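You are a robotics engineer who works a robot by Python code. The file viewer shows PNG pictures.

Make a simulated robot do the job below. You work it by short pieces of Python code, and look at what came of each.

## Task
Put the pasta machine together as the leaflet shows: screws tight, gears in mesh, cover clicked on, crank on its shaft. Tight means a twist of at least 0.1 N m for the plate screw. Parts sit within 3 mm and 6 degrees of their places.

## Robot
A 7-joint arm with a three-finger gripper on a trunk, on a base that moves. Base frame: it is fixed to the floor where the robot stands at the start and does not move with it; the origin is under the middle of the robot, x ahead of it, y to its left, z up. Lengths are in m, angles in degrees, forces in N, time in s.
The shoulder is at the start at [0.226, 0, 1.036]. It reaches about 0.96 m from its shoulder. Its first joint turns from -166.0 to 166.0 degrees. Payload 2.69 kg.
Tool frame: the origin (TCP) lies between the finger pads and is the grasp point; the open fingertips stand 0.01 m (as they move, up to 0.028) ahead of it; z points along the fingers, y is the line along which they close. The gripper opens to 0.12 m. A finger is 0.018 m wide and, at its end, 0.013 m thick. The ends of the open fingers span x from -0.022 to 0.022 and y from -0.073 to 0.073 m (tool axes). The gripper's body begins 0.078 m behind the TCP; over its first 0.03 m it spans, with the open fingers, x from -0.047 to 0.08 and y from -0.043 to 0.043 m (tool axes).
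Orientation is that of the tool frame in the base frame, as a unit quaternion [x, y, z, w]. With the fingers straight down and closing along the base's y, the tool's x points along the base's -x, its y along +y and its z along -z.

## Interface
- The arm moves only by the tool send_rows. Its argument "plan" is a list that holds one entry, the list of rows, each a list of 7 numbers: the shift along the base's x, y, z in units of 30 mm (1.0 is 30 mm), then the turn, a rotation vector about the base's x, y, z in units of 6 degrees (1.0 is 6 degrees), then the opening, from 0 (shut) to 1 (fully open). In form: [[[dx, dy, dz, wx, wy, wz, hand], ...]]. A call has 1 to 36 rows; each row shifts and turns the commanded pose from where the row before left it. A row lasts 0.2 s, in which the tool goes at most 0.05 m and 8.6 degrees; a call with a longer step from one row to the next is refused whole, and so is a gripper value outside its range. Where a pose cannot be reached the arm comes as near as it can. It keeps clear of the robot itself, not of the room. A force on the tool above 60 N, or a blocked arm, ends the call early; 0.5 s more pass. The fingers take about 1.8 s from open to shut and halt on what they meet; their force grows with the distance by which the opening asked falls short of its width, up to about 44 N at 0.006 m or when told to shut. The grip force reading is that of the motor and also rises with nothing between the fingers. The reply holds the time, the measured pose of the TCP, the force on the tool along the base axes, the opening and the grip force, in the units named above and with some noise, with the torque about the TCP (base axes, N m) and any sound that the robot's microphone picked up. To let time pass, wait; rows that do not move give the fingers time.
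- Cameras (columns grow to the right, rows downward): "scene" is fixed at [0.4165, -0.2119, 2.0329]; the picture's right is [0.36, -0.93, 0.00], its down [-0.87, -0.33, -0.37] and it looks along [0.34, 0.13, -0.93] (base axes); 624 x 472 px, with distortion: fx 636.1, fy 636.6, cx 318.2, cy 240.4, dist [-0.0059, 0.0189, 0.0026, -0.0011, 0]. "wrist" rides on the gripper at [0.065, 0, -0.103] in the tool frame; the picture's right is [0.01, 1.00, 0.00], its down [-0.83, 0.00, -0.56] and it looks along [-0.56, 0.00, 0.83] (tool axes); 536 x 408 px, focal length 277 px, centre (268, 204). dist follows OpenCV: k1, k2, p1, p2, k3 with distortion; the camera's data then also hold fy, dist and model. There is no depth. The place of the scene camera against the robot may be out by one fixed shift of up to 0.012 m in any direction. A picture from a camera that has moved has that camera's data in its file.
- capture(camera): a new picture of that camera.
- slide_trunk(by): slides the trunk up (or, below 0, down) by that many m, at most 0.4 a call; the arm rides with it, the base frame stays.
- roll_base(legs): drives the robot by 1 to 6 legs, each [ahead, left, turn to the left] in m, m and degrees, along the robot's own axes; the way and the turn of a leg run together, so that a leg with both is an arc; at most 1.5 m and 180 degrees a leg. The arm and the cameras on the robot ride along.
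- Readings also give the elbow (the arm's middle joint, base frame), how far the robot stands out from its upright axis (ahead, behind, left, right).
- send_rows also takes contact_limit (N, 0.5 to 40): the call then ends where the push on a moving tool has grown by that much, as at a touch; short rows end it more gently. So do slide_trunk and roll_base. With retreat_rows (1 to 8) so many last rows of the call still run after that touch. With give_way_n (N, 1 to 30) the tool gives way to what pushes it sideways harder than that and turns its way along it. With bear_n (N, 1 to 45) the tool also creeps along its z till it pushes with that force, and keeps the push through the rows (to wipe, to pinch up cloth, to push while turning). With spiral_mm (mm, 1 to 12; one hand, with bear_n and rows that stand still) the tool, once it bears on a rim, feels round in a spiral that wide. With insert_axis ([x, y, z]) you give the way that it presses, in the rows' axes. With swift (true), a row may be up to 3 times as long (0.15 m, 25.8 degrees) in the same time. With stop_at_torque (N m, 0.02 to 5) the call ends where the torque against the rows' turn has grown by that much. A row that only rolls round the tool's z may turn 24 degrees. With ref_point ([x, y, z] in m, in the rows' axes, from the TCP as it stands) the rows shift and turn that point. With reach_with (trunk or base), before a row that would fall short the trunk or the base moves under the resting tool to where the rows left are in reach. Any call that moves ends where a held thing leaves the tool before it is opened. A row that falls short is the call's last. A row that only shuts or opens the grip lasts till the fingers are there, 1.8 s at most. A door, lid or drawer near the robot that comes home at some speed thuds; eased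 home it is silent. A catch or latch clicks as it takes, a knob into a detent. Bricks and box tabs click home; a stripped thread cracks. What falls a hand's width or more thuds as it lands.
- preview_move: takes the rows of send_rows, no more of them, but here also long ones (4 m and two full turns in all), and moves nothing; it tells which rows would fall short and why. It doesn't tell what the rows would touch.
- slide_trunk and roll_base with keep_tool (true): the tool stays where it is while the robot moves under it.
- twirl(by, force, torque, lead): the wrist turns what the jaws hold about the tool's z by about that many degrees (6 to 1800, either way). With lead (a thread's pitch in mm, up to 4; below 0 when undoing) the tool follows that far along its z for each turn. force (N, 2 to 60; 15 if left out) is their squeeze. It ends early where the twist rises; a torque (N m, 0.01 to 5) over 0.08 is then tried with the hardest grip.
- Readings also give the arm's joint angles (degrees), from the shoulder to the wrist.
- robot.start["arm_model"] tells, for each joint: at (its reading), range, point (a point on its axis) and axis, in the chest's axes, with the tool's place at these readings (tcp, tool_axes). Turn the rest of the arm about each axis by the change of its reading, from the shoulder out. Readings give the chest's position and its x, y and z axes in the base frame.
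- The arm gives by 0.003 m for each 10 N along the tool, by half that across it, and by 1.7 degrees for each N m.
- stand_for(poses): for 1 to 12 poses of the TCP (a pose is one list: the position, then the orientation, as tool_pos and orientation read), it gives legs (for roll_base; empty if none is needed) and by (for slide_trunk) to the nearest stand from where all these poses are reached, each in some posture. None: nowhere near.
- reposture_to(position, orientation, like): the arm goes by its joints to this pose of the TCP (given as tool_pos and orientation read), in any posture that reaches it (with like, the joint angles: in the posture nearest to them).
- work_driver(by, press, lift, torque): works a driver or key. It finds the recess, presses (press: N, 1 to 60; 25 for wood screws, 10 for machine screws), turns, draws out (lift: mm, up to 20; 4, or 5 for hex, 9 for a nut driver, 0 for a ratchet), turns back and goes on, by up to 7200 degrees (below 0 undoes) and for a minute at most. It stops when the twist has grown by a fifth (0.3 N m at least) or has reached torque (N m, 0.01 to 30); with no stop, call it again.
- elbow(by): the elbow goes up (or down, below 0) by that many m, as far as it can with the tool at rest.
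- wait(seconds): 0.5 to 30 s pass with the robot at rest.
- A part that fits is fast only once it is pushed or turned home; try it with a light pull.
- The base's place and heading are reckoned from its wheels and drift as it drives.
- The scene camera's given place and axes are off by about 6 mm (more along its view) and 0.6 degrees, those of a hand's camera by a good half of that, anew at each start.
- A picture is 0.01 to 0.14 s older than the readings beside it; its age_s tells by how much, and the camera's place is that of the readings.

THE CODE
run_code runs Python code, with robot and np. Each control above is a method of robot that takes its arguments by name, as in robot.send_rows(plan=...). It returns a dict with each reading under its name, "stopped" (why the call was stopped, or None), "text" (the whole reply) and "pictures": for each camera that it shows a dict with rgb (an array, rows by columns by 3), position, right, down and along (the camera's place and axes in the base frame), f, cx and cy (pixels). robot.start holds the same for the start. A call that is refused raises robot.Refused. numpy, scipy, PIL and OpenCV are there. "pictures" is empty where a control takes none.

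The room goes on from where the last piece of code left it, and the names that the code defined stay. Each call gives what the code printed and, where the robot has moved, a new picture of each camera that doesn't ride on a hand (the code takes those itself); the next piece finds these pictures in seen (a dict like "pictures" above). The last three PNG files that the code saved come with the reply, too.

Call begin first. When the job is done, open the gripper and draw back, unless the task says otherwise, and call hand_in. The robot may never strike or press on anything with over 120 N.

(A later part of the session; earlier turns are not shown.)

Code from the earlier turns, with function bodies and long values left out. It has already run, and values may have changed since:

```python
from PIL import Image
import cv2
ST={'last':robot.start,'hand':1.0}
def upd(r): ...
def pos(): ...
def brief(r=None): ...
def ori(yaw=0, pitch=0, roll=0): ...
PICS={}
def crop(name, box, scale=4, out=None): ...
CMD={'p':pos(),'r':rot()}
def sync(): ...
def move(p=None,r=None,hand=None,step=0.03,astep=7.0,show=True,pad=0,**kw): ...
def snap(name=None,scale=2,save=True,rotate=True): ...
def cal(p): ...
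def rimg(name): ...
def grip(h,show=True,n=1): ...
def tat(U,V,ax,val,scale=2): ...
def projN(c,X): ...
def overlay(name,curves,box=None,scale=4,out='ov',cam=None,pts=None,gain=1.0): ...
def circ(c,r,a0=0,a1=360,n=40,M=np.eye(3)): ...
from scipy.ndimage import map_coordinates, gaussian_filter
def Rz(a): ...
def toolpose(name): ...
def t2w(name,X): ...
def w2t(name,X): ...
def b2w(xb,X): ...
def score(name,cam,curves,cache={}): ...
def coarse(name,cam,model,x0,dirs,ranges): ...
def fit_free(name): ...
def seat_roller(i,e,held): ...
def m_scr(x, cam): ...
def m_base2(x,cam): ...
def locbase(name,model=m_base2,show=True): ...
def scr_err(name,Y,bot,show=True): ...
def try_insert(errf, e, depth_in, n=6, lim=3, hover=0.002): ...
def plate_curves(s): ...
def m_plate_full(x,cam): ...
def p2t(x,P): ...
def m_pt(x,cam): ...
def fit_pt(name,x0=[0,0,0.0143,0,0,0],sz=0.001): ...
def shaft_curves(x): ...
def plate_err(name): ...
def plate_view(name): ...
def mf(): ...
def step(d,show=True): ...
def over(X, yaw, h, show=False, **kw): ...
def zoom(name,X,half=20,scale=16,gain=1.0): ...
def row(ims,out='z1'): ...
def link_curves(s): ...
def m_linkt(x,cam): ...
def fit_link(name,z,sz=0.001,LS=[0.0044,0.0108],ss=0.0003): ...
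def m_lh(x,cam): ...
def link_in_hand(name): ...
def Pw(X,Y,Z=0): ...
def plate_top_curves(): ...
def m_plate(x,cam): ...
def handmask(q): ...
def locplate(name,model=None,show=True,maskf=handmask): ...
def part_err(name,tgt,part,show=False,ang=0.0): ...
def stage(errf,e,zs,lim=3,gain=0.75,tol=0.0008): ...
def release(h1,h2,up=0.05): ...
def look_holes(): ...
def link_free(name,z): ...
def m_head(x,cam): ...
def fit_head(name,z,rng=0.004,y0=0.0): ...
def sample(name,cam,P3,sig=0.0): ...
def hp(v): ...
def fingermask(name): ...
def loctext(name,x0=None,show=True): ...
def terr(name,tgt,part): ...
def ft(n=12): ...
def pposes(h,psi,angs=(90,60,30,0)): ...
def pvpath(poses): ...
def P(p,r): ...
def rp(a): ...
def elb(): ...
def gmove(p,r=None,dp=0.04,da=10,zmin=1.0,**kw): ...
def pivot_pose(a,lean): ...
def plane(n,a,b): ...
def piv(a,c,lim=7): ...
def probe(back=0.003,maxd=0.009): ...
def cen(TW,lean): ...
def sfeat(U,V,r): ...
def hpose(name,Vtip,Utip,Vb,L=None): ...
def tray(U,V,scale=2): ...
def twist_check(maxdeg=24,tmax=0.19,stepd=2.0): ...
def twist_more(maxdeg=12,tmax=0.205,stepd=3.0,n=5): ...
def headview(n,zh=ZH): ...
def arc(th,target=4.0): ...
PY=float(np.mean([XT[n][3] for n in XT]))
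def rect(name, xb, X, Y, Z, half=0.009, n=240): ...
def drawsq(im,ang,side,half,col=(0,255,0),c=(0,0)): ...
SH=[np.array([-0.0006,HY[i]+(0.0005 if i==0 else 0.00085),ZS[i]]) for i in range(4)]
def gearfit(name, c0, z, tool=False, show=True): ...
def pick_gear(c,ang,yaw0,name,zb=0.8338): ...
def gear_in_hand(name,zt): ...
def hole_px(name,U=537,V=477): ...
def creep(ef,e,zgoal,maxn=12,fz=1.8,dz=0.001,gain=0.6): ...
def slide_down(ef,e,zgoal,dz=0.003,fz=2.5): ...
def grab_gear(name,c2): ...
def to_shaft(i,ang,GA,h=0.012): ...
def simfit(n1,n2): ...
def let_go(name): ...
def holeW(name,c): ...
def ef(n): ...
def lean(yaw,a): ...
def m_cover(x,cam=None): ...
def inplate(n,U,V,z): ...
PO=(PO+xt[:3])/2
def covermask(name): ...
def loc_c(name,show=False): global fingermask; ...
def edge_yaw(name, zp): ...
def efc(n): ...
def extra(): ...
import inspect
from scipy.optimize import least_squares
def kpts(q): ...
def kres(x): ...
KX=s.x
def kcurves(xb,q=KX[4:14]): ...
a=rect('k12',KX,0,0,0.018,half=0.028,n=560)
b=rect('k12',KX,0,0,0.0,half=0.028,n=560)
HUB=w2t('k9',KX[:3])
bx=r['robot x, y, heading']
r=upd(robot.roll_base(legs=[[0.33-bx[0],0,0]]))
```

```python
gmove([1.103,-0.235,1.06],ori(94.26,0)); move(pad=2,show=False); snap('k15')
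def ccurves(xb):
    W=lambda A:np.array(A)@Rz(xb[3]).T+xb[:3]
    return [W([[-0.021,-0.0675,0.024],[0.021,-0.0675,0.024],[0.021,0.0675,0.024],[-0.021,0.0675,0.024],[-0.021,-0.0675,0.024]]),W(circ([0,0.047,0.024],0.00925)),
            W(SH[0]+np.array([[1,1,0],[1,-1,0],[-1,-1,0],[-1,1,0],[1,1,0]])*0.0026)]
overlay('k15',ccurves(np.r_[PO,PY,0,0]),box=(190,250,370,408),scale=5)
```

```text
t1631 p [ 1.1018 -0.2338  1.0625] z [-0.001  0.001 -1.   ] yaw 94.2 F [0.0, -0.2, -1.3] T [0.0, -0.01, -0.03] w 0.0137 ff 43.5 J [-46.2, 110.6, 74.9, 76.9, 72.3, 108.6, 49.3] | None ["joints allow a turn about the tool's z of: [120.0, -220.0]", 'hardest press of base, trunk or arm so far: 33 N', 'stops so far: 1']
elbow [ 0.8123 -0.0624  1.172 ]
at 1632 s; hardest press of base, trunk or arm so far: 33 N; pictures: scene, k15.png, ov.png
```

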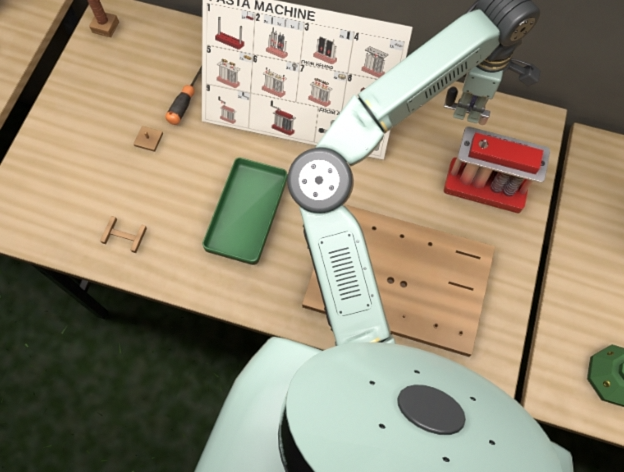

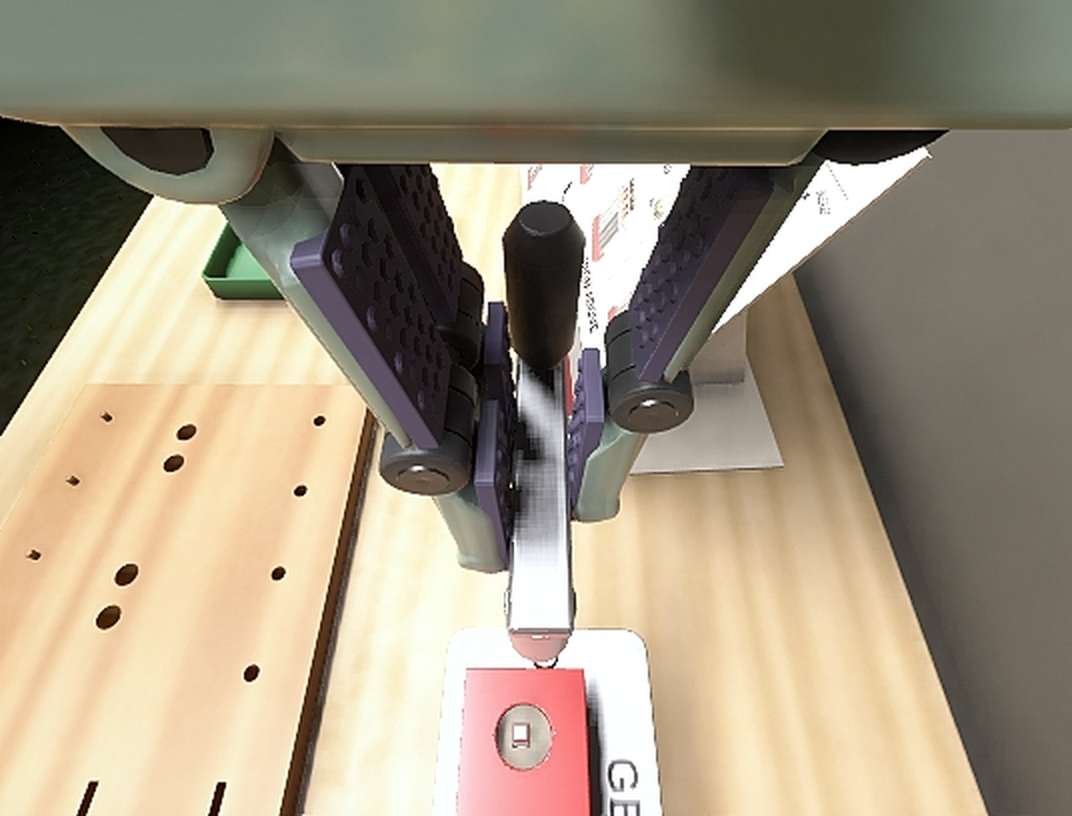

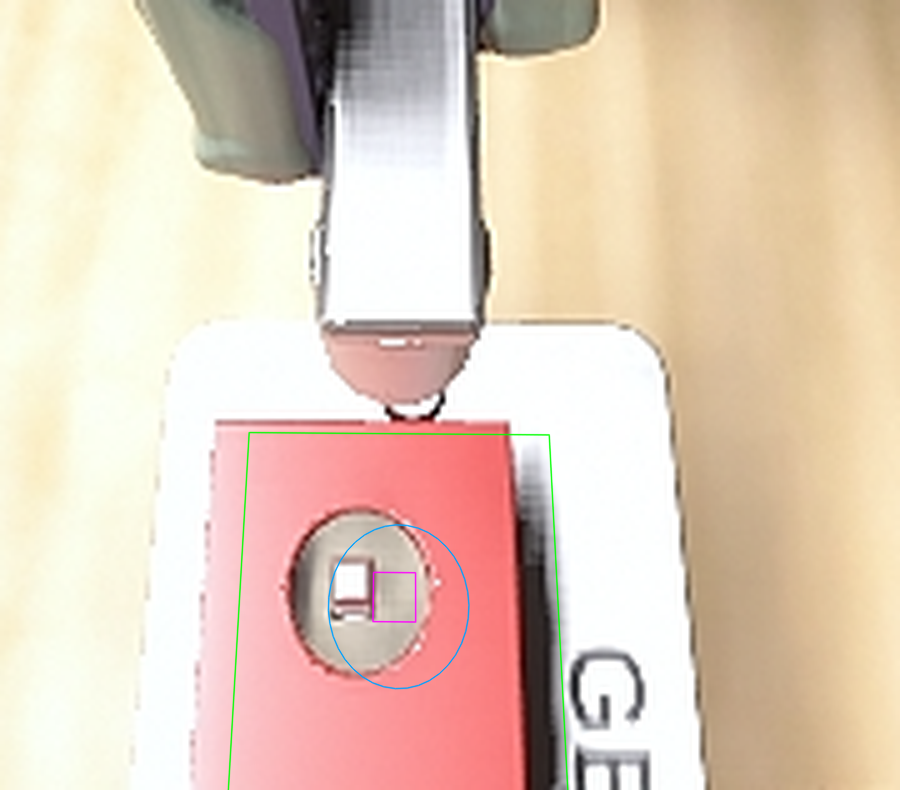

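```python
CV=dict(w=0.021,l=0.0675,hx=0.0,hy=0.047,r=0.00925,h=0.024)
def covpts(cv):
    P_=[];N=[];K=[]
    for y in np.arange(-0.04,cv['l']-0.002,0.002):
        P_+=[[cv['w'],y],[-cv['w'],y]]; N+=[[1,0],[-1,0]]; K+=[0,1]
    for x in np.arange(-0.019,0.0191,0.001):
        if abs(x)>0.006: P_.append([x,cv['l']]); N.append([0,1]); K.append(2)
    for t in np.radians(np.arange(0,360,8)):
        P_.append([cv['hx']+cv['r']*np.cos(t),cv['hy']+cv['r']*np.sin(t)]); N.append([-np.cos(t),-np.sin(t)]); K.append(3)
    P_=np.array(P_); return np.c_[P_,np.full(len(P_),cv['h'])],np.c_[np.array(N),np.zeros(len(N))],np.array(K)
KM=np.zeros((408,536),np.uint8)
cv2.fillPoly(KM,[np.array([[180,0],[350,0],[345,215],[313,264],[291,264],[292,318],[284,331],[270,335],[257,330],[249,318],[250,290],[226,290],[185,240]])],1)
def loccov(name,x0,held=True,show=True,it=3,fixz=False,rng=0.003):
    c=cal(PICS[name]); a=rimg(name).astype(float); red=(a[...,0]-0.5*(a[...,1]+a[...,2]))
    fm=fingermask(name)>0
    ok=fm&((KM==0) if held else True)
    P_,N,K=covpts(CV); x=np.array(x0[:4],float)
    for k in range(it):
        ss=np.linspace(-rng,rng,61) if k==0 else np.linspace(-0.002,0.002,41); Q=[];idx=[]
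        for i in range(len(P_)):
            X=(P_[i]+ss[:,None]*N[i])@Rz(x[3]).T+x[:3]; q=projN(c,X)
            if q.min()<2 or q[:,0].max()>533 or q[:,1].max()>405: continue
            if not ok[q[:,1].astype(int),q[:,0].astype(int)].all(): continue
            v=map_coordinates(red,[q[:,1]-.5,q[:,0]-.5],order=1); hi,lo=v[:4].mean(),v[-4:].mean()
            if hi<70 or lo>0.45*hi: continue
            m=(hi+lo)/2; j=np.where((v[:-1]>=m)&(v[1:]<m))[0]
            if len(j)!=1: continue
            j=j[0]; fr=(v[j]-m)/(v[j]-v[j+1]); Q.append(q[j]+fr*(q[j+1]-q[j])); idx.append(i)
        Q=np.array(Q); idx=np.array(idx); z0=x0[2]
        def res(y):
            A=projN(c,P_[idx]@Rz(y[3]).T+y[:3]); B=projN(c,(P_[idx]+np.cross(N[idx],[0,0,1])*0.0005)@Rz(y[3]).T+y[:3])
            t=B-A; t/=np.linalg.norm(t,axis=1)[:,None]; d=Q-A
            return np.r_[(d[:,0]*t[:,1]-d[:,1]*t[:,0])/0.3,(y[2]-z0)/(0.00003 if fixz else 0.0003)]
        s=least_squares(res,x,x_scale=[.001,.001,.001,.01],loss='soft_l1'); x=s.x
    if show: print(name,(x*1000).round(1),'n',[int((K[idx]==k).sum()) for k in range(4)],'mean res px',[round(float(s.fun[:-1][K[idx]==k].mean()*0.3),2) if (K[idx]==k).any() else None for k in range(4)],'rms %.2f'%(0.3*np.sqrt(np.mean(s.fun**2))))
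    return np.r_[x,0,0]
for nm in ['sh1','cov_done']:
    xt,_=loctext(nm); loccov(nm,xt,held=False,fixz=True); loccov(nm,xt,held=False)
XC=loccov('k15',np.r_[PO+[-0.005,0.0015,0],PY],fixz=True); loccov('k15',XC)
overlay('k15',ccurves(XC),box=(210,310,330,408),scale=8)
```

```text
text [1109.5 -333.3  929.3   73.6    0.     0. ] ncc 0.91 vis 0.58
Traceback (most recent call last):
  File "code229", line 39, in <module>
    xt,_=loctext(nm); loccov(nm,xt,held=False,fixz=True); loccov(nm,xt,held=False)
                      ~~~~~~^^^^^^^^^^^^^^^^^^^^^^^^^^^^
  File "code229", line 35, in loccov
    s=least_squares(res,x,x_scale=[.001,.001,.001,.01],loss='soft_l1'); x=s.x
  File "code229", line 32, in res
    A=projN(c,P_[idx]@Rz(y[3]).T+y[:3]); B=projN(c,(P_[idx]+np.cross(N[idx],[0,0,1])*0.0005)@Rz(y[3]).T+y[:3])
              ~~^^^^^
IndexError: arrays used as indices must be of integer (or boolean) type
at 1632 s; hardest press of base, trunk or arm so far: 33 N; pictures: none, as the robot has not moved
```

```python
a=rimg('sh1'); print(a.shape,a.dtype,a[300,285],a[300,330]); fm=fingermask('sh1'); print(fm.dtype,fm.mean(),fm[300,285],fm[300,245:330:5])
```

```text
(408, 536, 3) float32 [239.  82.  81.] [255. 255. 255.]
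bool 0.07919501755926252 False [False False False False False False False False False False False False False False False  True  True]
at 1632 s; hardest press of base, trunk or arm so far: 33 N; pictures: none, as the robot has not moved
```

```python
src=inspect.getsource(loccov).replace("fm=fingermask(name)>0","fm=np.ones((408,536),bool)")
exec(src)
for nm in ['sh1','cov_done']:
    xt,_=loctext(nm); loccov(nm,xt,held=False,fixz=True); loccov(nm,xt,held=False)
XC=loccov('k15',np.r_[PO+[-0.005,0.0015,0],PY],fixz=True); loccov('k15',XC)
overlay('k15',ccurves(XC),box=(210,310,330,408),scale=8)
```

```text
text [1109.5 -333.3  929.3   73.6    0.     0. ] ncc 0.91 vis 0.58
sh1 [1109.8 -333.1  929.2   78.9] n [50, 40, 27, 45] mean res px [-0.13, -0.26, -0.06, -0.06] rms 0.20
sh1 [1109.8 -332.7  928.4   79.7] n [50, 40, 27, 45] mean res px [-0.03, -0.09, -0.0, -0.11] rms 0.17
text [1109.9 -333.1  929.8   72.9    0.     0. ] ncc 0.87 vis 0.71
cov_done [1110.  -332.7  929.7   78.6] n [53, 42, 27, 42] mean res px [-0.11, -0.25, -0.16, -0.08] rms 0.25
cov_done [1110.  -331.9  928.5   80. ] n [53, 43, 27, 42] mean res px [-0.0, -0.05, -0.09, -0.15] rms 0.22
k15 [1104.7 -331.8  929.4   76.4] n [19, 0, 10, 39] mean res px [-0.12, None, -0.06, 0.1] rms 0.27
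k15 [1104.7 -331.7  928.5   77. ] n [19, 0, 10, 39] mean res px [-0.07, None, 0.03, 0.05] rms 0.26
at 1632 s; hardest press of base, trunk or arm so far: 33 N; pictures: ov.png
```

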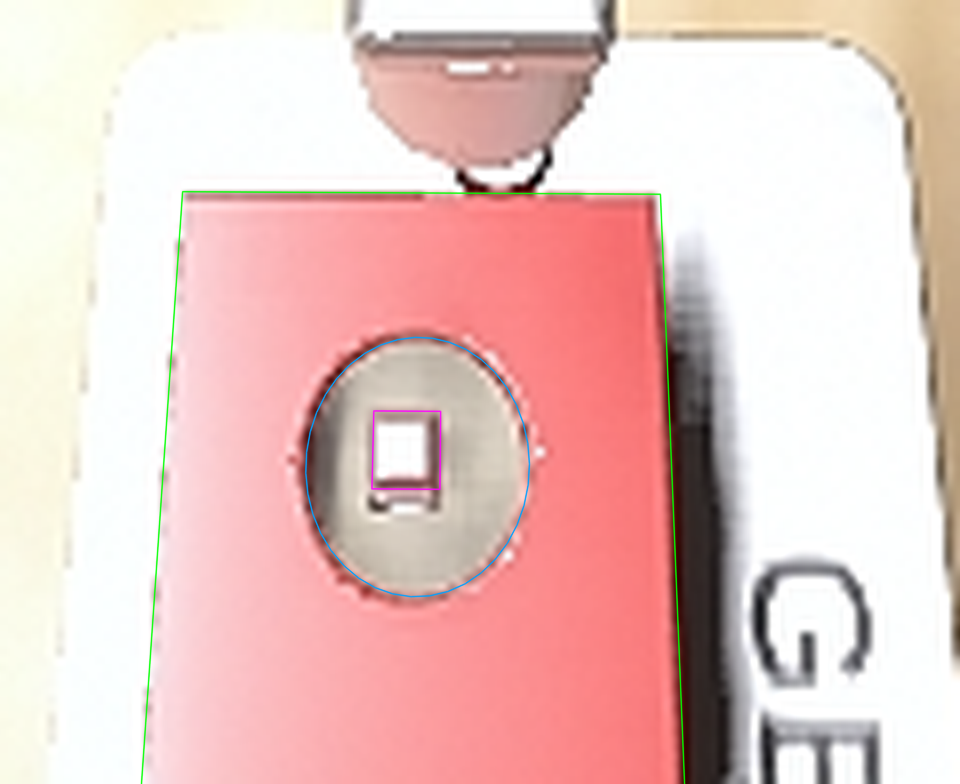

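```python
print('arc',tat(270.6,330.8,2,0.0457,1)*1000)
print('arm end',tat(254.4,314.8,2,0.0168,1)*1000,tat(286.8,314.8,2,0.0168,1)*1000)
b=rect('k9',KX,0,0,0.0,half=0.028,n=560); b=drawsq(b,0,0.049,0.028); cv2.circle(b,(280,280),72,(0,160,255),1)
c=rect('k9',KX,0,0,0.0289,half=0.028,n=560); c=drawsq(c,0,0.013,0.028); cv2.circle(c,(280,280),72,(0,160,255),1)
Image.fromarray(np.hstack([b,c])).save('r.png')
xk=np.r_[t2w('k15',HUB),PY+np.pi]
overlay('k15',kcurves(xk)[:3],box=(235,270,305,345),scale=12)
```

```text
arc [38.4892 -0.2745 45.7   ]
arm end [37.2551  6.6528 16.8   ] [37.1573 -6.686  16.8   ]
at 1632 s; hardest press of base, trunk or arm so far: 33 N; pictures: r.png, ov.png
```

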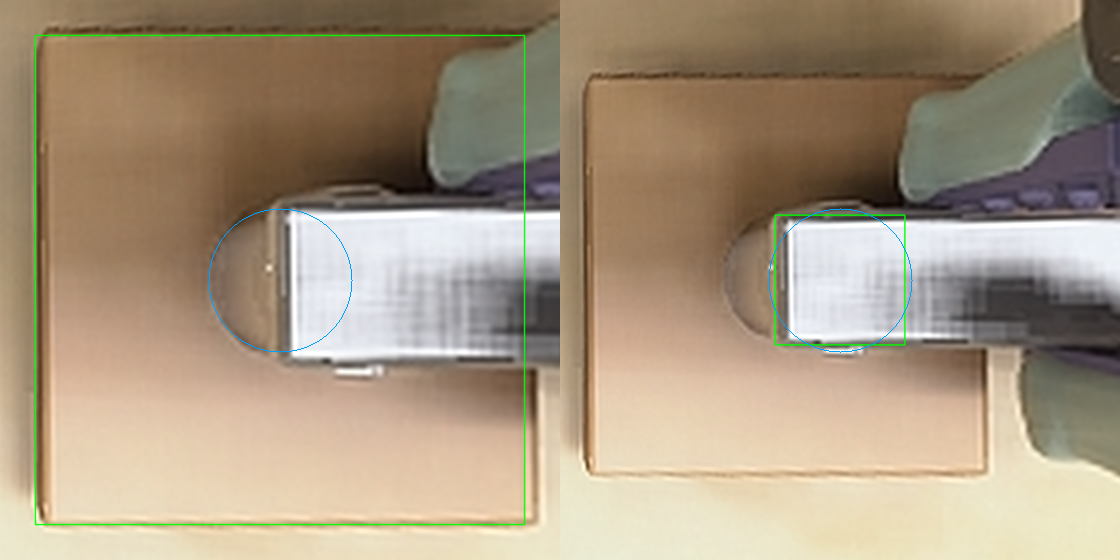

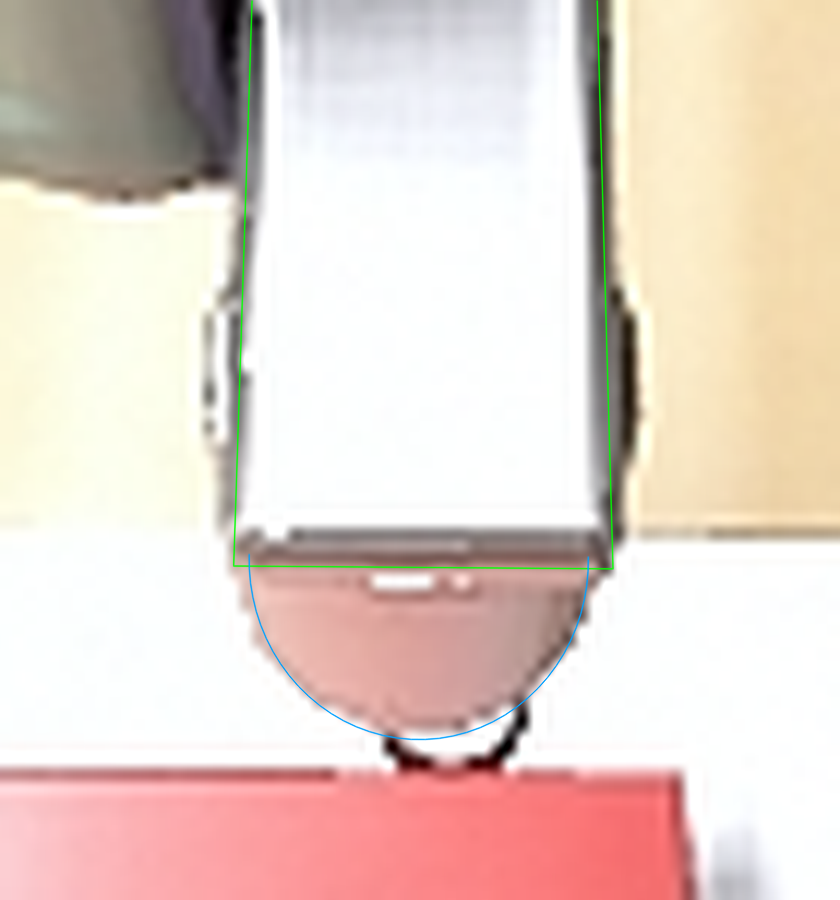

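```python
HUB=np.array([0.0307,0.0001,0.0457]); SHK=np.array([-0.0008,0.047,0.039])
XC[2]=0.9290
def efk(name):
    global XC
    x=loccov(name,XC,fixz=True,show=False); XC=np.r_[x[:2],XC[2],x[3],0,0]
    e=b2w(x,SHK)-t2w(name,HUB); Rt,_=toolpose(name)
    print('target-part mm',(e*1000).round(1),'cover',(x[:4]*1000).round(1),'dyaw %.1f'%(np.degrees(x[3])+90-np.degrees(np.arctan2(-Rt[0,1],Rt[1,1]))),'z',Rt[:,2].round(3)); return e
e=efk('k15')
move(CMD['p']+[e[0],e[1],e[2]+0.025],step=0.01,pad=2,show=False); snap('t',save=False); e=efk('t')
ok,e=stage(efk,e,[-0.012,-0.004],lim=3,tol=0.0006)
snap('k16'); loccov('k16',XC)
overlay('k16',ccurves(XC),box=(200,270,340,408),scale=7)
```

```text
target-part mm [ -3.9 -20.2 -49.2] cover [1104.7 -331.8  929.    76.6] dyaw 0.1 z [-0.001  0.001 -1.   ]
target-part mm [ -0.8   0.2 -25.1] cover [1105.3 -331.7  929.    78.2] dyaw 0.2 z [-0.001  0.001 -1.   ]
target-part mm [  0.1   0.5 -24.5] cover [1106.  -331.9  929.    80.2] dyaw 0.3 z [-0.     0.001 -1.   ]
target-part mm [  0.8   1.  -10.8] cover [1104.7 -332.1  929.    77.3] dyaw 0.2 z [ 0.     0.001 -1.   ]
   F [0.21, 0.03, -0.56] [0.01, 0.0, 0.0] 
target-part mm [ -0.7  -0.5 -10.8] cover [1105.5 -331.9  929.    78.1] dyaw 0.2 z [ 0.     0.001 -1.   ]
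target-part mm [  0.2  -0.2 -10.4] cover [1105.8 -332.   929.    77.3] dyaw 0.2 z [ 0.001  0.001 -1.   ]
target-part mm [ 0.   0.1 -5.3] cover [1105.2 -332.   929.    79.7] dyaw 0.3 z [-0. -0. -1.]
   F [0.26, 0.05, -0.59] [0.0, -0.02, -0.03] 
k16 [1105.2 -332.   929.    79.8] n [28, 4, 3, 9] mean res px [0.01, 0.09, -0.1, 0.03] rms 0.09
at 1639 s; hardest press of base, trunk or arm so far: 33 N; pictures: scene, k16.png, ov.png
```

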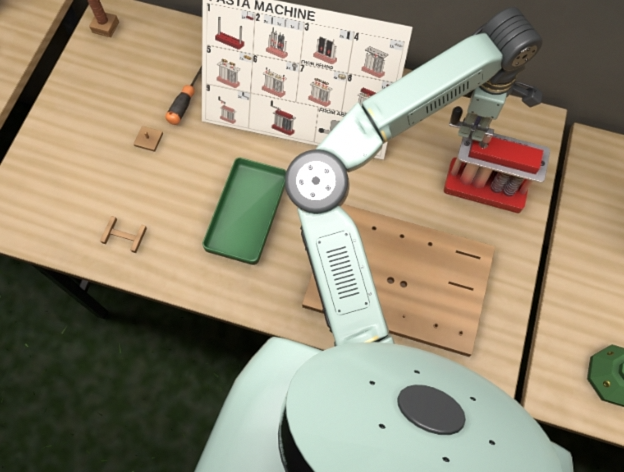

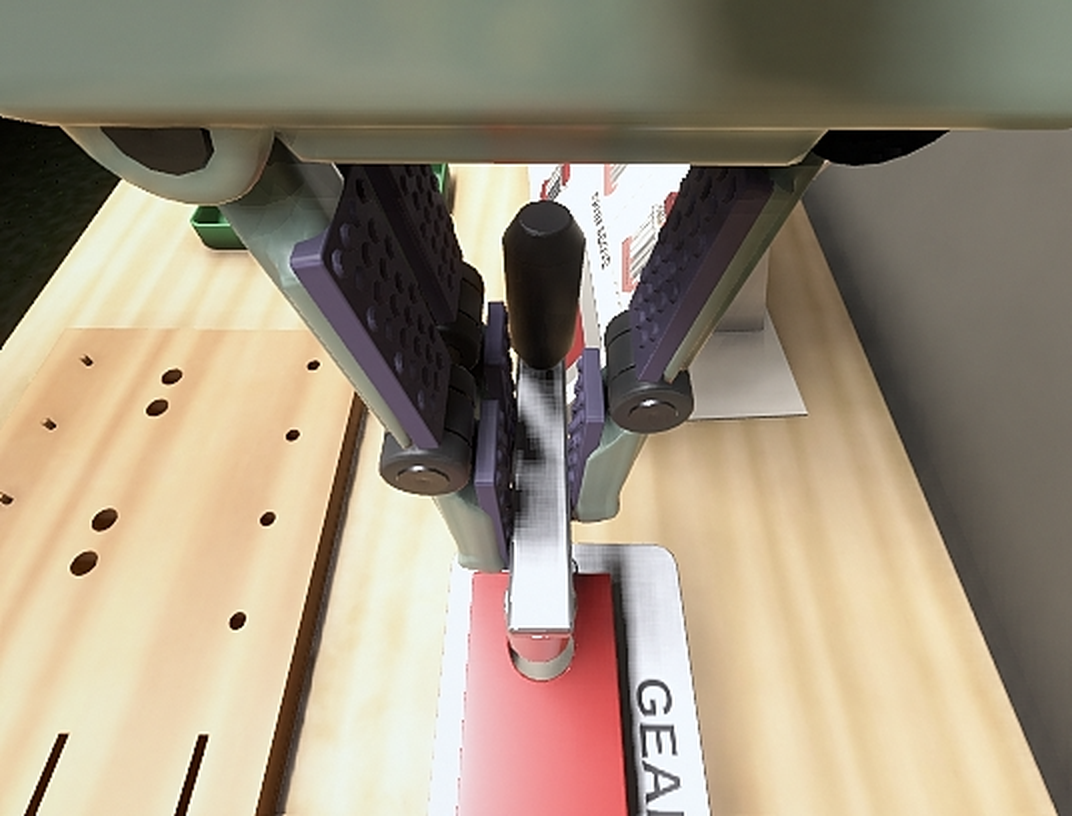

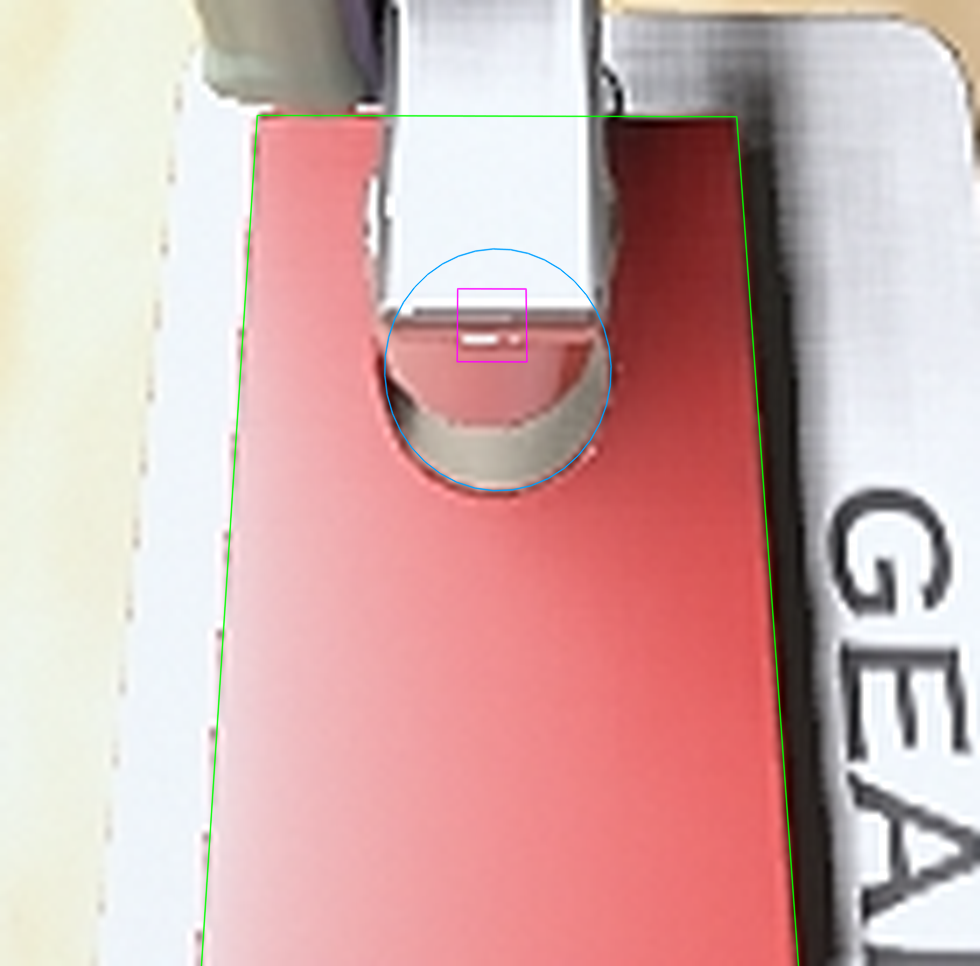

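```python
ok,e=creep(efk,e,0.004,maxn=12,fz=1.3)
print(ok,e,extra())
```

```text
target-part mm [-0.   0.  -3.5] cover [1104.4 -331.9  929.    78.1] dyaw 0.2 z [-0.     0.001 -1.   ]
    F [-0.1  -0.01 -0.81] T [-0.01, -0.01, 0.03]
target-part mm [-0.   0.  -3.6] cover [1104.4 -331.9  929.    78.2] dyaw 0.2 z [ 0.     0.001 -1.   ]
    F [ 0.25 -0.14 -0.71] T [-0.02, -0.05, 0.01]
target-part mm [-0.  -0.4 -0.9] cover [1105.2 -332.4  929.    78.5] dyaw 0.2 z [-0.  0. -1.]
    F [ 0.15  0.43 -0.22] T [0.01, 0.01, 0.0]
target-part mm [ 0.1 -0.3 -0.8] cover [1105.5 -331.7  929.    79. ] dyaw 0.3 z [-0.001  0.    -1.   ]
    F [ 0.47  0.2  -0.49] T [-0.02, 0.0, 0.01]
target-part mm [ 0.  -0.3  1.1] cover [1104.6 -332.5  929.    78.4] dyaw 0.2 z [-0.     0.001 -1.   ]
    F [-0.16  0.14 -0.01] T [-0.02, 0.01, -0.02]
target-part mm [ 0.  -0.2  1.9] cover [1105.1 -332.9  929.    79.5] dyaw 0.2 z [-0.     0.001 -1.   ]
    F [ 0.11  0.11 -0.58] T [0.04, 0.0, 0.01]
target-part mm [-0.  -0.2  1.8] cover [1105.1 -332.9  929.    79.1] dyaw 0.2 z [-0.     0.001 -1.   ]
    F [-0.03  0.12 -0.23] T [-0.01, -0.02, 0.04]
target-part mm [-0.   0.   3.3] cover [1104.9 -332.1  929.    78.8] dyaw 0.2 z [-0.     0.001 -1.   ]
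    F [-0.05  0.27 -0.61] T [-0.03, 0.03, -0.01]
target-part mm [-0.1 -0.1  3.6] cover [1104.9 -332.2  929.    80.1] dyaw 0.3 z [-0.     0.001 -1.   ]
    F [-0.04  0.08 -0.64] T [-0.01, 0.02, -0.03]
target-part mm [-0.  -0.1  4.5] cover [1105.3 -331.9  929.    78.6] dyaw 0.3 z [-0.001  0.001 -1.   ]
    F [-0.11  0.23 -0.65] T [-0.01, 0.04, -0.01]
True [-0.     -0.0001  0.0045] []
at 1648 s; hardest press of base, trunk or arm so far: 33 N; pictures: scene
```

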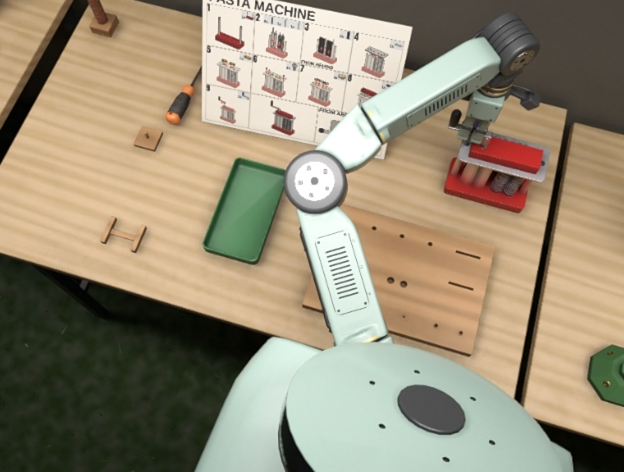

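```python
f=np.zeros(3)
for i in range(22):
    d=0.002 if e[2]<0.016 else 0.001
    corr=np.where(np.abs(f[:2])>0.6,f[:2]*0.0003,0)
    f=step([corr[0],corr[1],-d],show=False); T=ST['last']['torque']; ex=extra(); snap('t',save=False); e=efk('t'); print('    F',f,'T',T,ex)
    if f[2]>2 or np.hypot(f[0],f[1])>2.5 or e[2]>0.026: break
snap('k17')
```

```text
target-part mm [-0.6  0.8  6.5] cover [1105.2 -332.5  929.    79.2] dyaw 0.2 z [-0.  0. -1.]
    F [ 0.07  0.6  -0.56] T [-0.04, 0.03, 0.01] []
target-part mm [-0.6  0.9  8.1] cover [1106.1 -331.7  929.    79.1] dyaw 0.3 z [-0.  0. -1.]
    F [ 0.11  0.2  -0.38] T [-0.02, -0.02, 0.0] []
target-part mm [-0.4 -0.2 10.8] cover [1104.1 -331.7  929.    79.2] dyaw 0.2 z [-0.     0.001 -1.   ]
    F [ 0.28 -0.14 -0.62] T [-0.01, 0.01, -0.02] []
target-part mm [-0.8  0.8 13. ] cover [1105.5 -330.6  929.    78.4] dyaw 0.2 z [-0.001  0.002 -1.   ]
    F [-0.53 -0.13 -0.45] T [0.0, 0.01, 0.0] []
target-part mm [-0.4 -0.1 13.9] cover [1104.8 -331.5  929.    78.4] dyaw 0.2 z [-0.     0.001 -1.   ]
    F [ 0.08 -0.12 -0.22] T [-0.02, -0.03, -0.02] []
target-part mm [-0.2  0.3 16.7] cover [1104.1 -332.4  929.    78.1] dyaw 0.2 z [-0.     0.001 -1.   ]
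    F [ 0.17  0.16 -0.64] T [0.03, 0.01, 0.04] []
target-part mm [ 0.2 -0.2 17.7] cover [1105.1 -332.4  929.    79. ] dyaw 0.1 z [ 0.003  0.001 -1.   ]
    F [ 1.65 -0.25 -0.15] T [0.0, -0.16, 0.11] []
target-part mm [ 0.2  0.  17.8] cover [1105.1 -332.3  929.    78.5] dyaw 0.1 z [ 0.003  0.001 -1.   ]
    F [ 2.56  0.08 -0.29] T [-0.02, -0.11, 0.08] []
at 1655 s; hardest press of base, trunk or arm so far: 33 N; pictures: scene, k17.png
```

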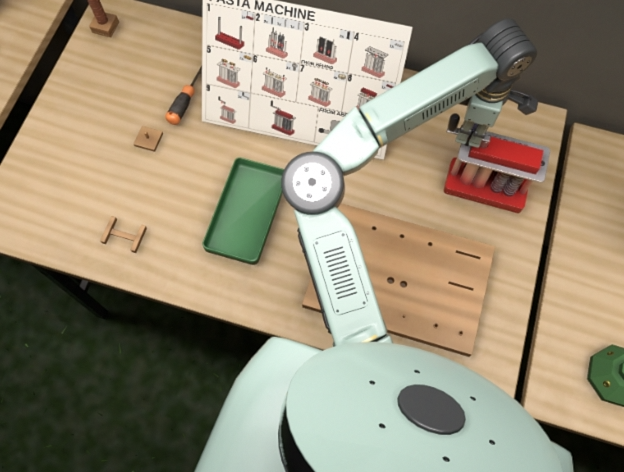

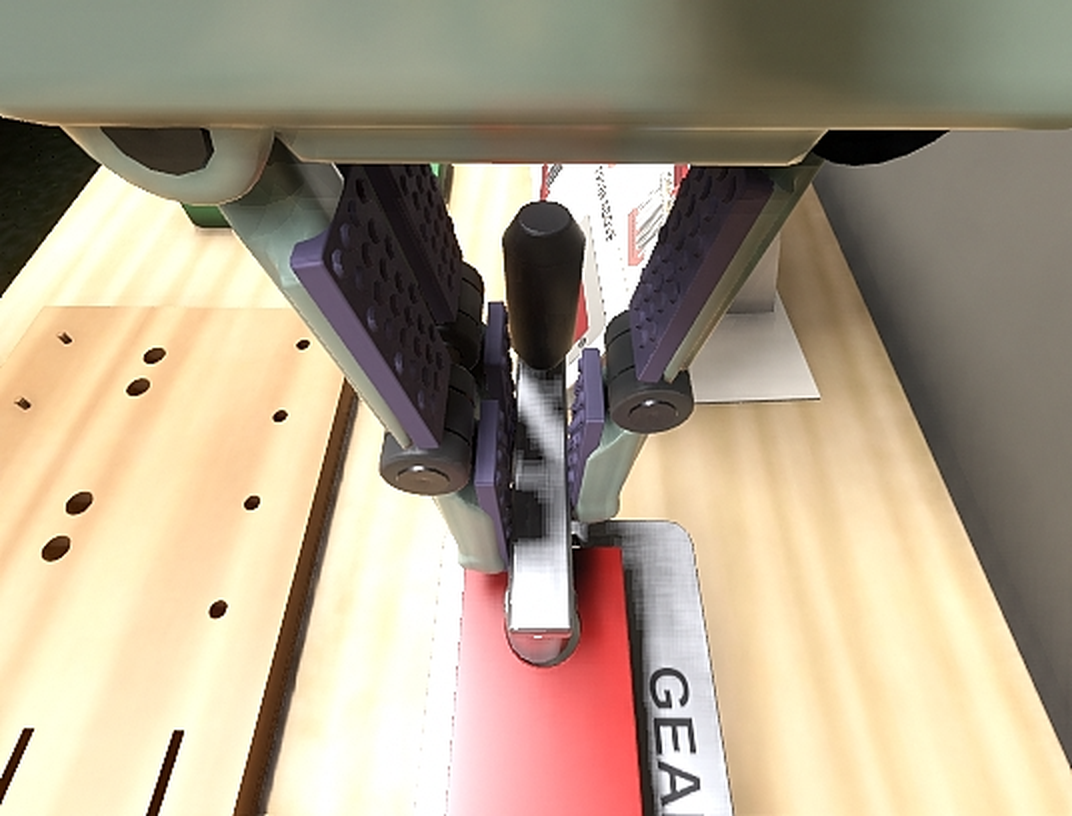

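```python
f=step([0.0006,0,0]); 
for i in range(14):
    corr=np.where(np.abs(f[:2])>0.6,f[:2]*0.00025,0)
    d=0.001 if np.hypot(f[0],f[1])<1.8 else 0
    f=step([corr[0],corr[1],-d],show=False); T=ST['last']['torque']; ex=extra(); snap('t',save=False); e=efk('t'); print('    F',f,'T',T,ex)
    if f[2]>3 or np.hypot(f[0],f[1])>3.2 or e[2]>0.026: break
snap('k18')
```

```text
p [ 1.0984 -0.2549  0.996 ] F [ 1.47 -0.24 -0.14] T [-0.03, -0.04, 0.04] 
target-part mm [ 0.1 -0.1 19.5] cover [1105.  -332.3  929.    78.1] dyaw 0.2 z [ 0.001 -0.    -1.   ]
    F [ 0.22 -0.12 -0.48] T [0.0, 0.0, 0.04] []
target-part mm [ 0.1  0.4 20.8] cover [1105.6 -332.2  929.    78.8] dyaw 0.2 z [ 0.001  0.001 -1.   ]
    F [ 0.05  0.24 -0.23] T [0.01, 0.0, 0.01] []
target-part mm [-0.   0.1 22.6] cover [1104.9 -331.7  929.    78.9] dyaw 0.2 z [-0. -0. -1.]
    F [ 0.41 -0.26 -0.15] T [0.0, -0.01, -0.02] []
target-part mm [-0.9  0.5 22. ] cover [1104.9 -331.3  929.    78.8] dyaw 0.2 z [ 0.001 -0.001 -1.   ]
    F [-0.4   0.46  2.18] T [-0.06, 0.01, -0.04] []
Traceback (most recent call last):
  File "code236", line 6, in <module>
    f=step([corr[0],corr[1],-d],show=False); T=ST['last']['torque']; ex=extra(); snap('t',save=False); e=efk('t'); print('    F',f,'T',T,ex)
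                                                                                                         ~~~^^^^^
  File "code233", line 6, in efk
    x=loccov(name,XC,fixz=True,show=False); XC=np.r_[x[:2],XC[2],x[3],0,0]
IndexError: arrays used as indices must be of integer (or boolean) type
at 1661 s; hardest press of base, trunk or arm so far: 33 N; pictures: scene
```

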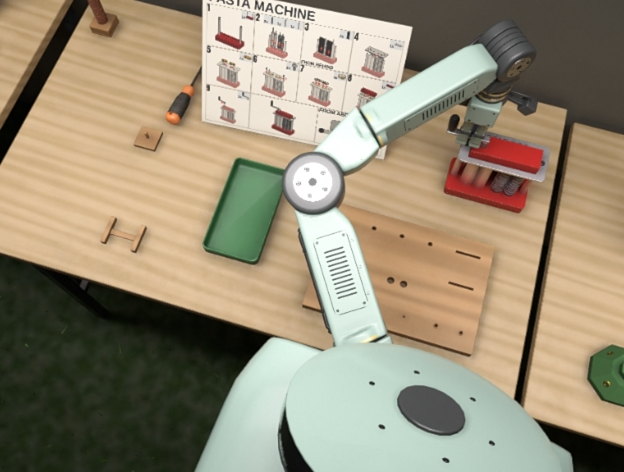

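```python
print(f,T,ex,pos(),CMD['p']); print(ft(2)); snap('k18'); crop('k18',(200,240,360,380),scale=6)
```

```text
[0.51 0.02 4.59] [-0.08, 0.1, -0.06] [] [ 1.0992 -0.2535  0.9915] [ 1.1004 -0.2548  0.9878]
(array([-1.495, -0.115,  4.48 ]), array([-0.07,  0.03, -0.04]), array([0.0141, 0.0071, 0.0141]))
at 1662 s; hardest press of base, trunk or arm so far: 33 N; pictures: scene, k18.png, k18c.png
```

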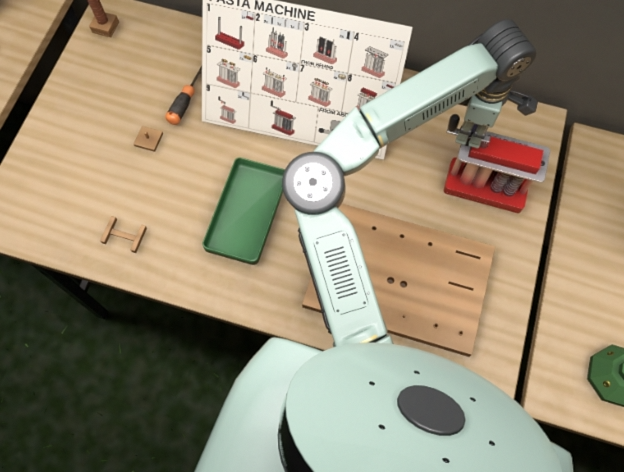

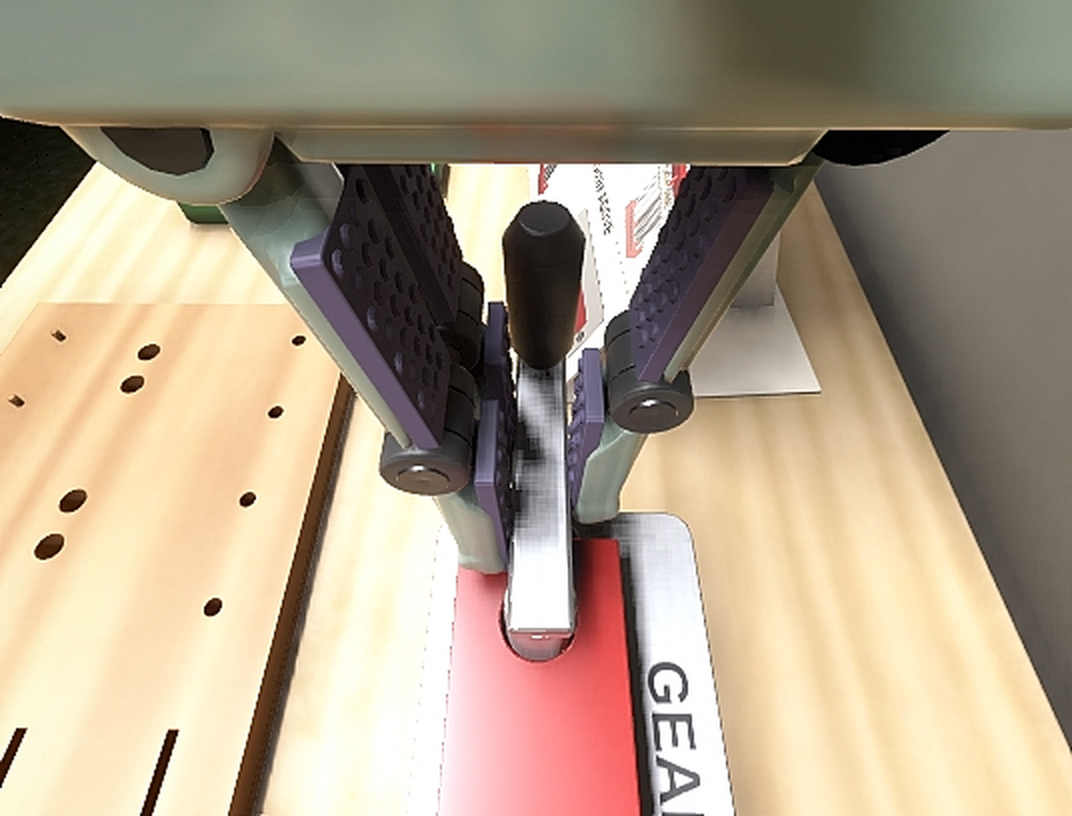

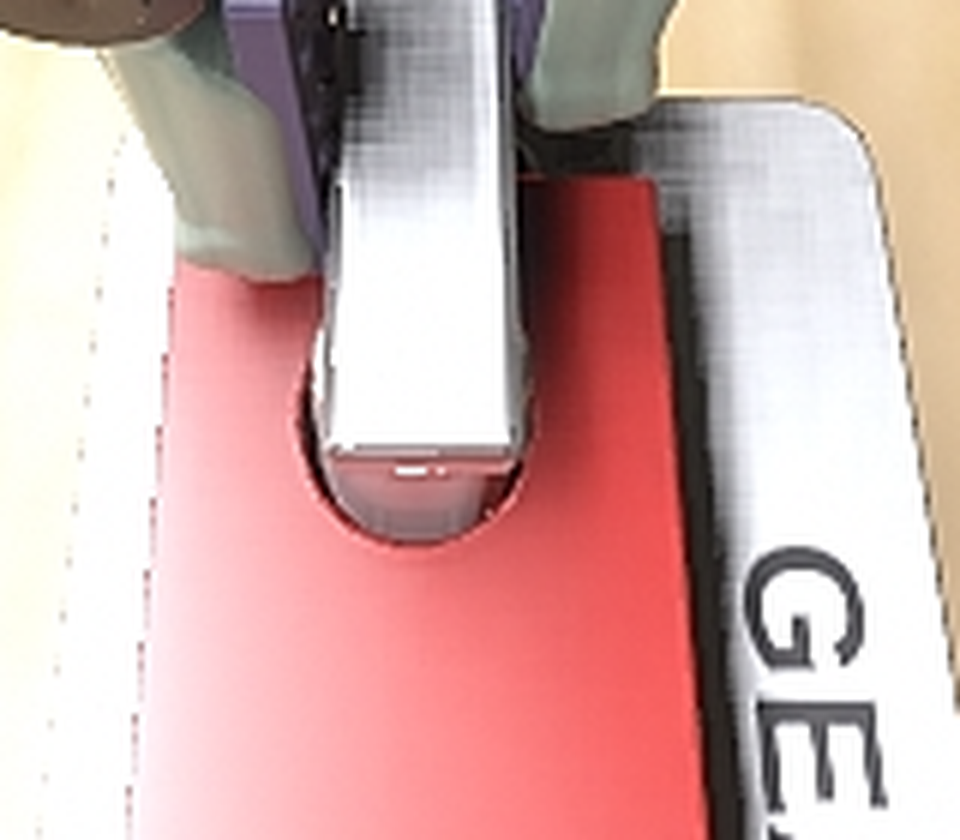

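```python
f=step([-0.0003,0,-0.0007]); print(extra())
for i in range(5):
    if f[2]>9.5: break
    f=step([0,0,-0.0007]); print(extra())
for i in range(10):
    corr=np.clip(np.where(np.abs(f[:2])>0.6,f[:2]*0.00015,0),-0.0003,0.0003)
    f=step([corr[0],corr[1],0.0015 if f[2]>5 else 0.0007])
    if f[2]<1.0: break
print(ft(2))
```

```text
p [ 1.0992 -0.2534  0.9915] F [0.03 0.45 6.15] T [-0.09, -0.03, 0.03] 
[]
p [ 1.0991 -0.2534  0.9915] F [0.07 0.5  6.31] T [-0.09, -0.04, 0.0] 
[]
p [ 1.0994 -0.2561  0.9911] F [1.86 1.16 8.01] T [-0.11, -0.1, 0.05] 
[]
p [ 1.0993 -0.256   0.9911] F [1.24 1.03 9.87] T [-0.15, -0.08, 0.0] 
[]
p [ 1.0992 -0.256   0.9911] F [0.86 0.35 8.29] T [-0.07, -0.04, 0.02] 
p [ 1.0996 -0.256   0.9912] F [-0.79  0.13  4.07] T [-0.07, 0.06, -0.01] 
p [ 1.0995 -0.256   0.9912] F [0.37 0.15 4.24] T [-0.05, -0.03, -0.02] 
p [ 1.0995 -0.2561  0.9913] F [0.68 0.38 2.55] T [-0.03, -0.04, -0.01] 
p [ 1.0994 -0.2561  0.9913] F [0.26 0.05 0.4 ] T [0.01, 0.02, -0.03] 
(array([-0.055,  0.1  ,  0.2  ]), array([-0.005,  0.   , -0.005]), array([0.0035, 0.0141, 0.0106]))
at 1671 s; hardest press of base, trunk or arm so far: 33 N; pictures: scene
```

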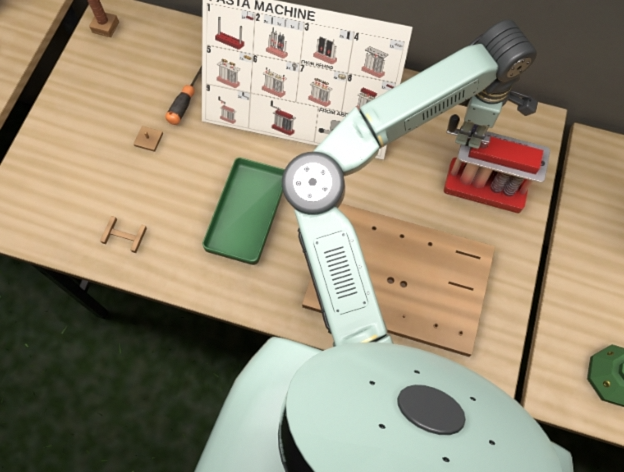

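```python
brief(); snap('k19',save=False)
a=np.hstack([rimg(n)[240:380,200:360] for n in ['k18','k19']]).astype(np.uint8)
grip(0.3,n=3); snap('k20',save=False)
a=np.hstack([a,rimg('k20')[240:380,200:360].astype(np.uint8)])
Image.fromarray(a).resize((a.shape[1]*3,a.shape[0]*3),Image.LANCZOS).save('r.png')
r=move(CMD['p']+[0,0,0.02],step=0.005,contact_limit=3)
r=move(CMD['p']+[0,0,0.06],step=0.015,pad=2); snap('k21')
```

```text
t1671 p [ 1.0994 -0.2561  0.9913] z [-0.001 -0.001 -1.   ] yaw 94.3 F [-0.4, 0.3, -0.2] T [0.0, -0.02, -0.02] w 0.0137 ff 44.4 J [-47.3, 105.4, 78.4, 85.6, 75.2, 102.4, 44.0] | None ['mean force: [-0.22, 0.29, -0.02]', 'hardest press of base, trunk or arm so far: 33 N', 'stops so far: 1']
t1672 p [ 1.0994 -0.2561  0.9913] z [-0.001 -0.001 -1.   ] yaw 94.3 F [-0.6, -0.4, -0.7] T [0.0, 0.02, 0.0] w 0.0356 ff 0.1 J [-47.3, 105.4, 78.4, 85.6, 75.2, 102.4, 44.0] | None ['mean force: [-0.35, -0.03, -0.28]', "joints allow a turn about the tool's z of: [130.0, -220.0]", 'hardest press of base, trunk or arm so far: 33 N', 'stops so far: 1']
t1674 p [ 1.1007 -0.2568  1.0115] z [-0.001 -0.001 -1.   ] yaw 94.3 F [0.1, 0.2, 0.6] T [-0.04, 0.01, 0.07] w 0.0356 ff 0.1 J [-46.6, 106.9, 77.4, 83.6, 74.1, 103.9, 44.7] | None ["joints allow a turn about the tool's z of: [120.0, -220.0]", 'hardest press of base, trunk or arm so far: 33 N', 'stops so far: 1']
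t1675 p [ 1.0996 -0.2542  1.073 ] z [-0.001 -0.001 -1.   ] yaw 94.2 F [0.7, -0.1, 0.9] T [0.02, 0.0, -0.01] w 0.0356 ff 0.1 J [-44.4, 111.7, 74.6, 76.7, 71.3, 108.9, 47.1] | None ['mean force: [0.13, 0.13, 0.44]', "joints allow a turn about the tool's z of: [120.0, -220.0]", 'hardest press of base, trunk or arm so far: 33 N', 'stops so far: 1']
at 1675 s; hardest press of base, trunk or arm so far: 33 N; pictures: scene, r.png, k21.png
```

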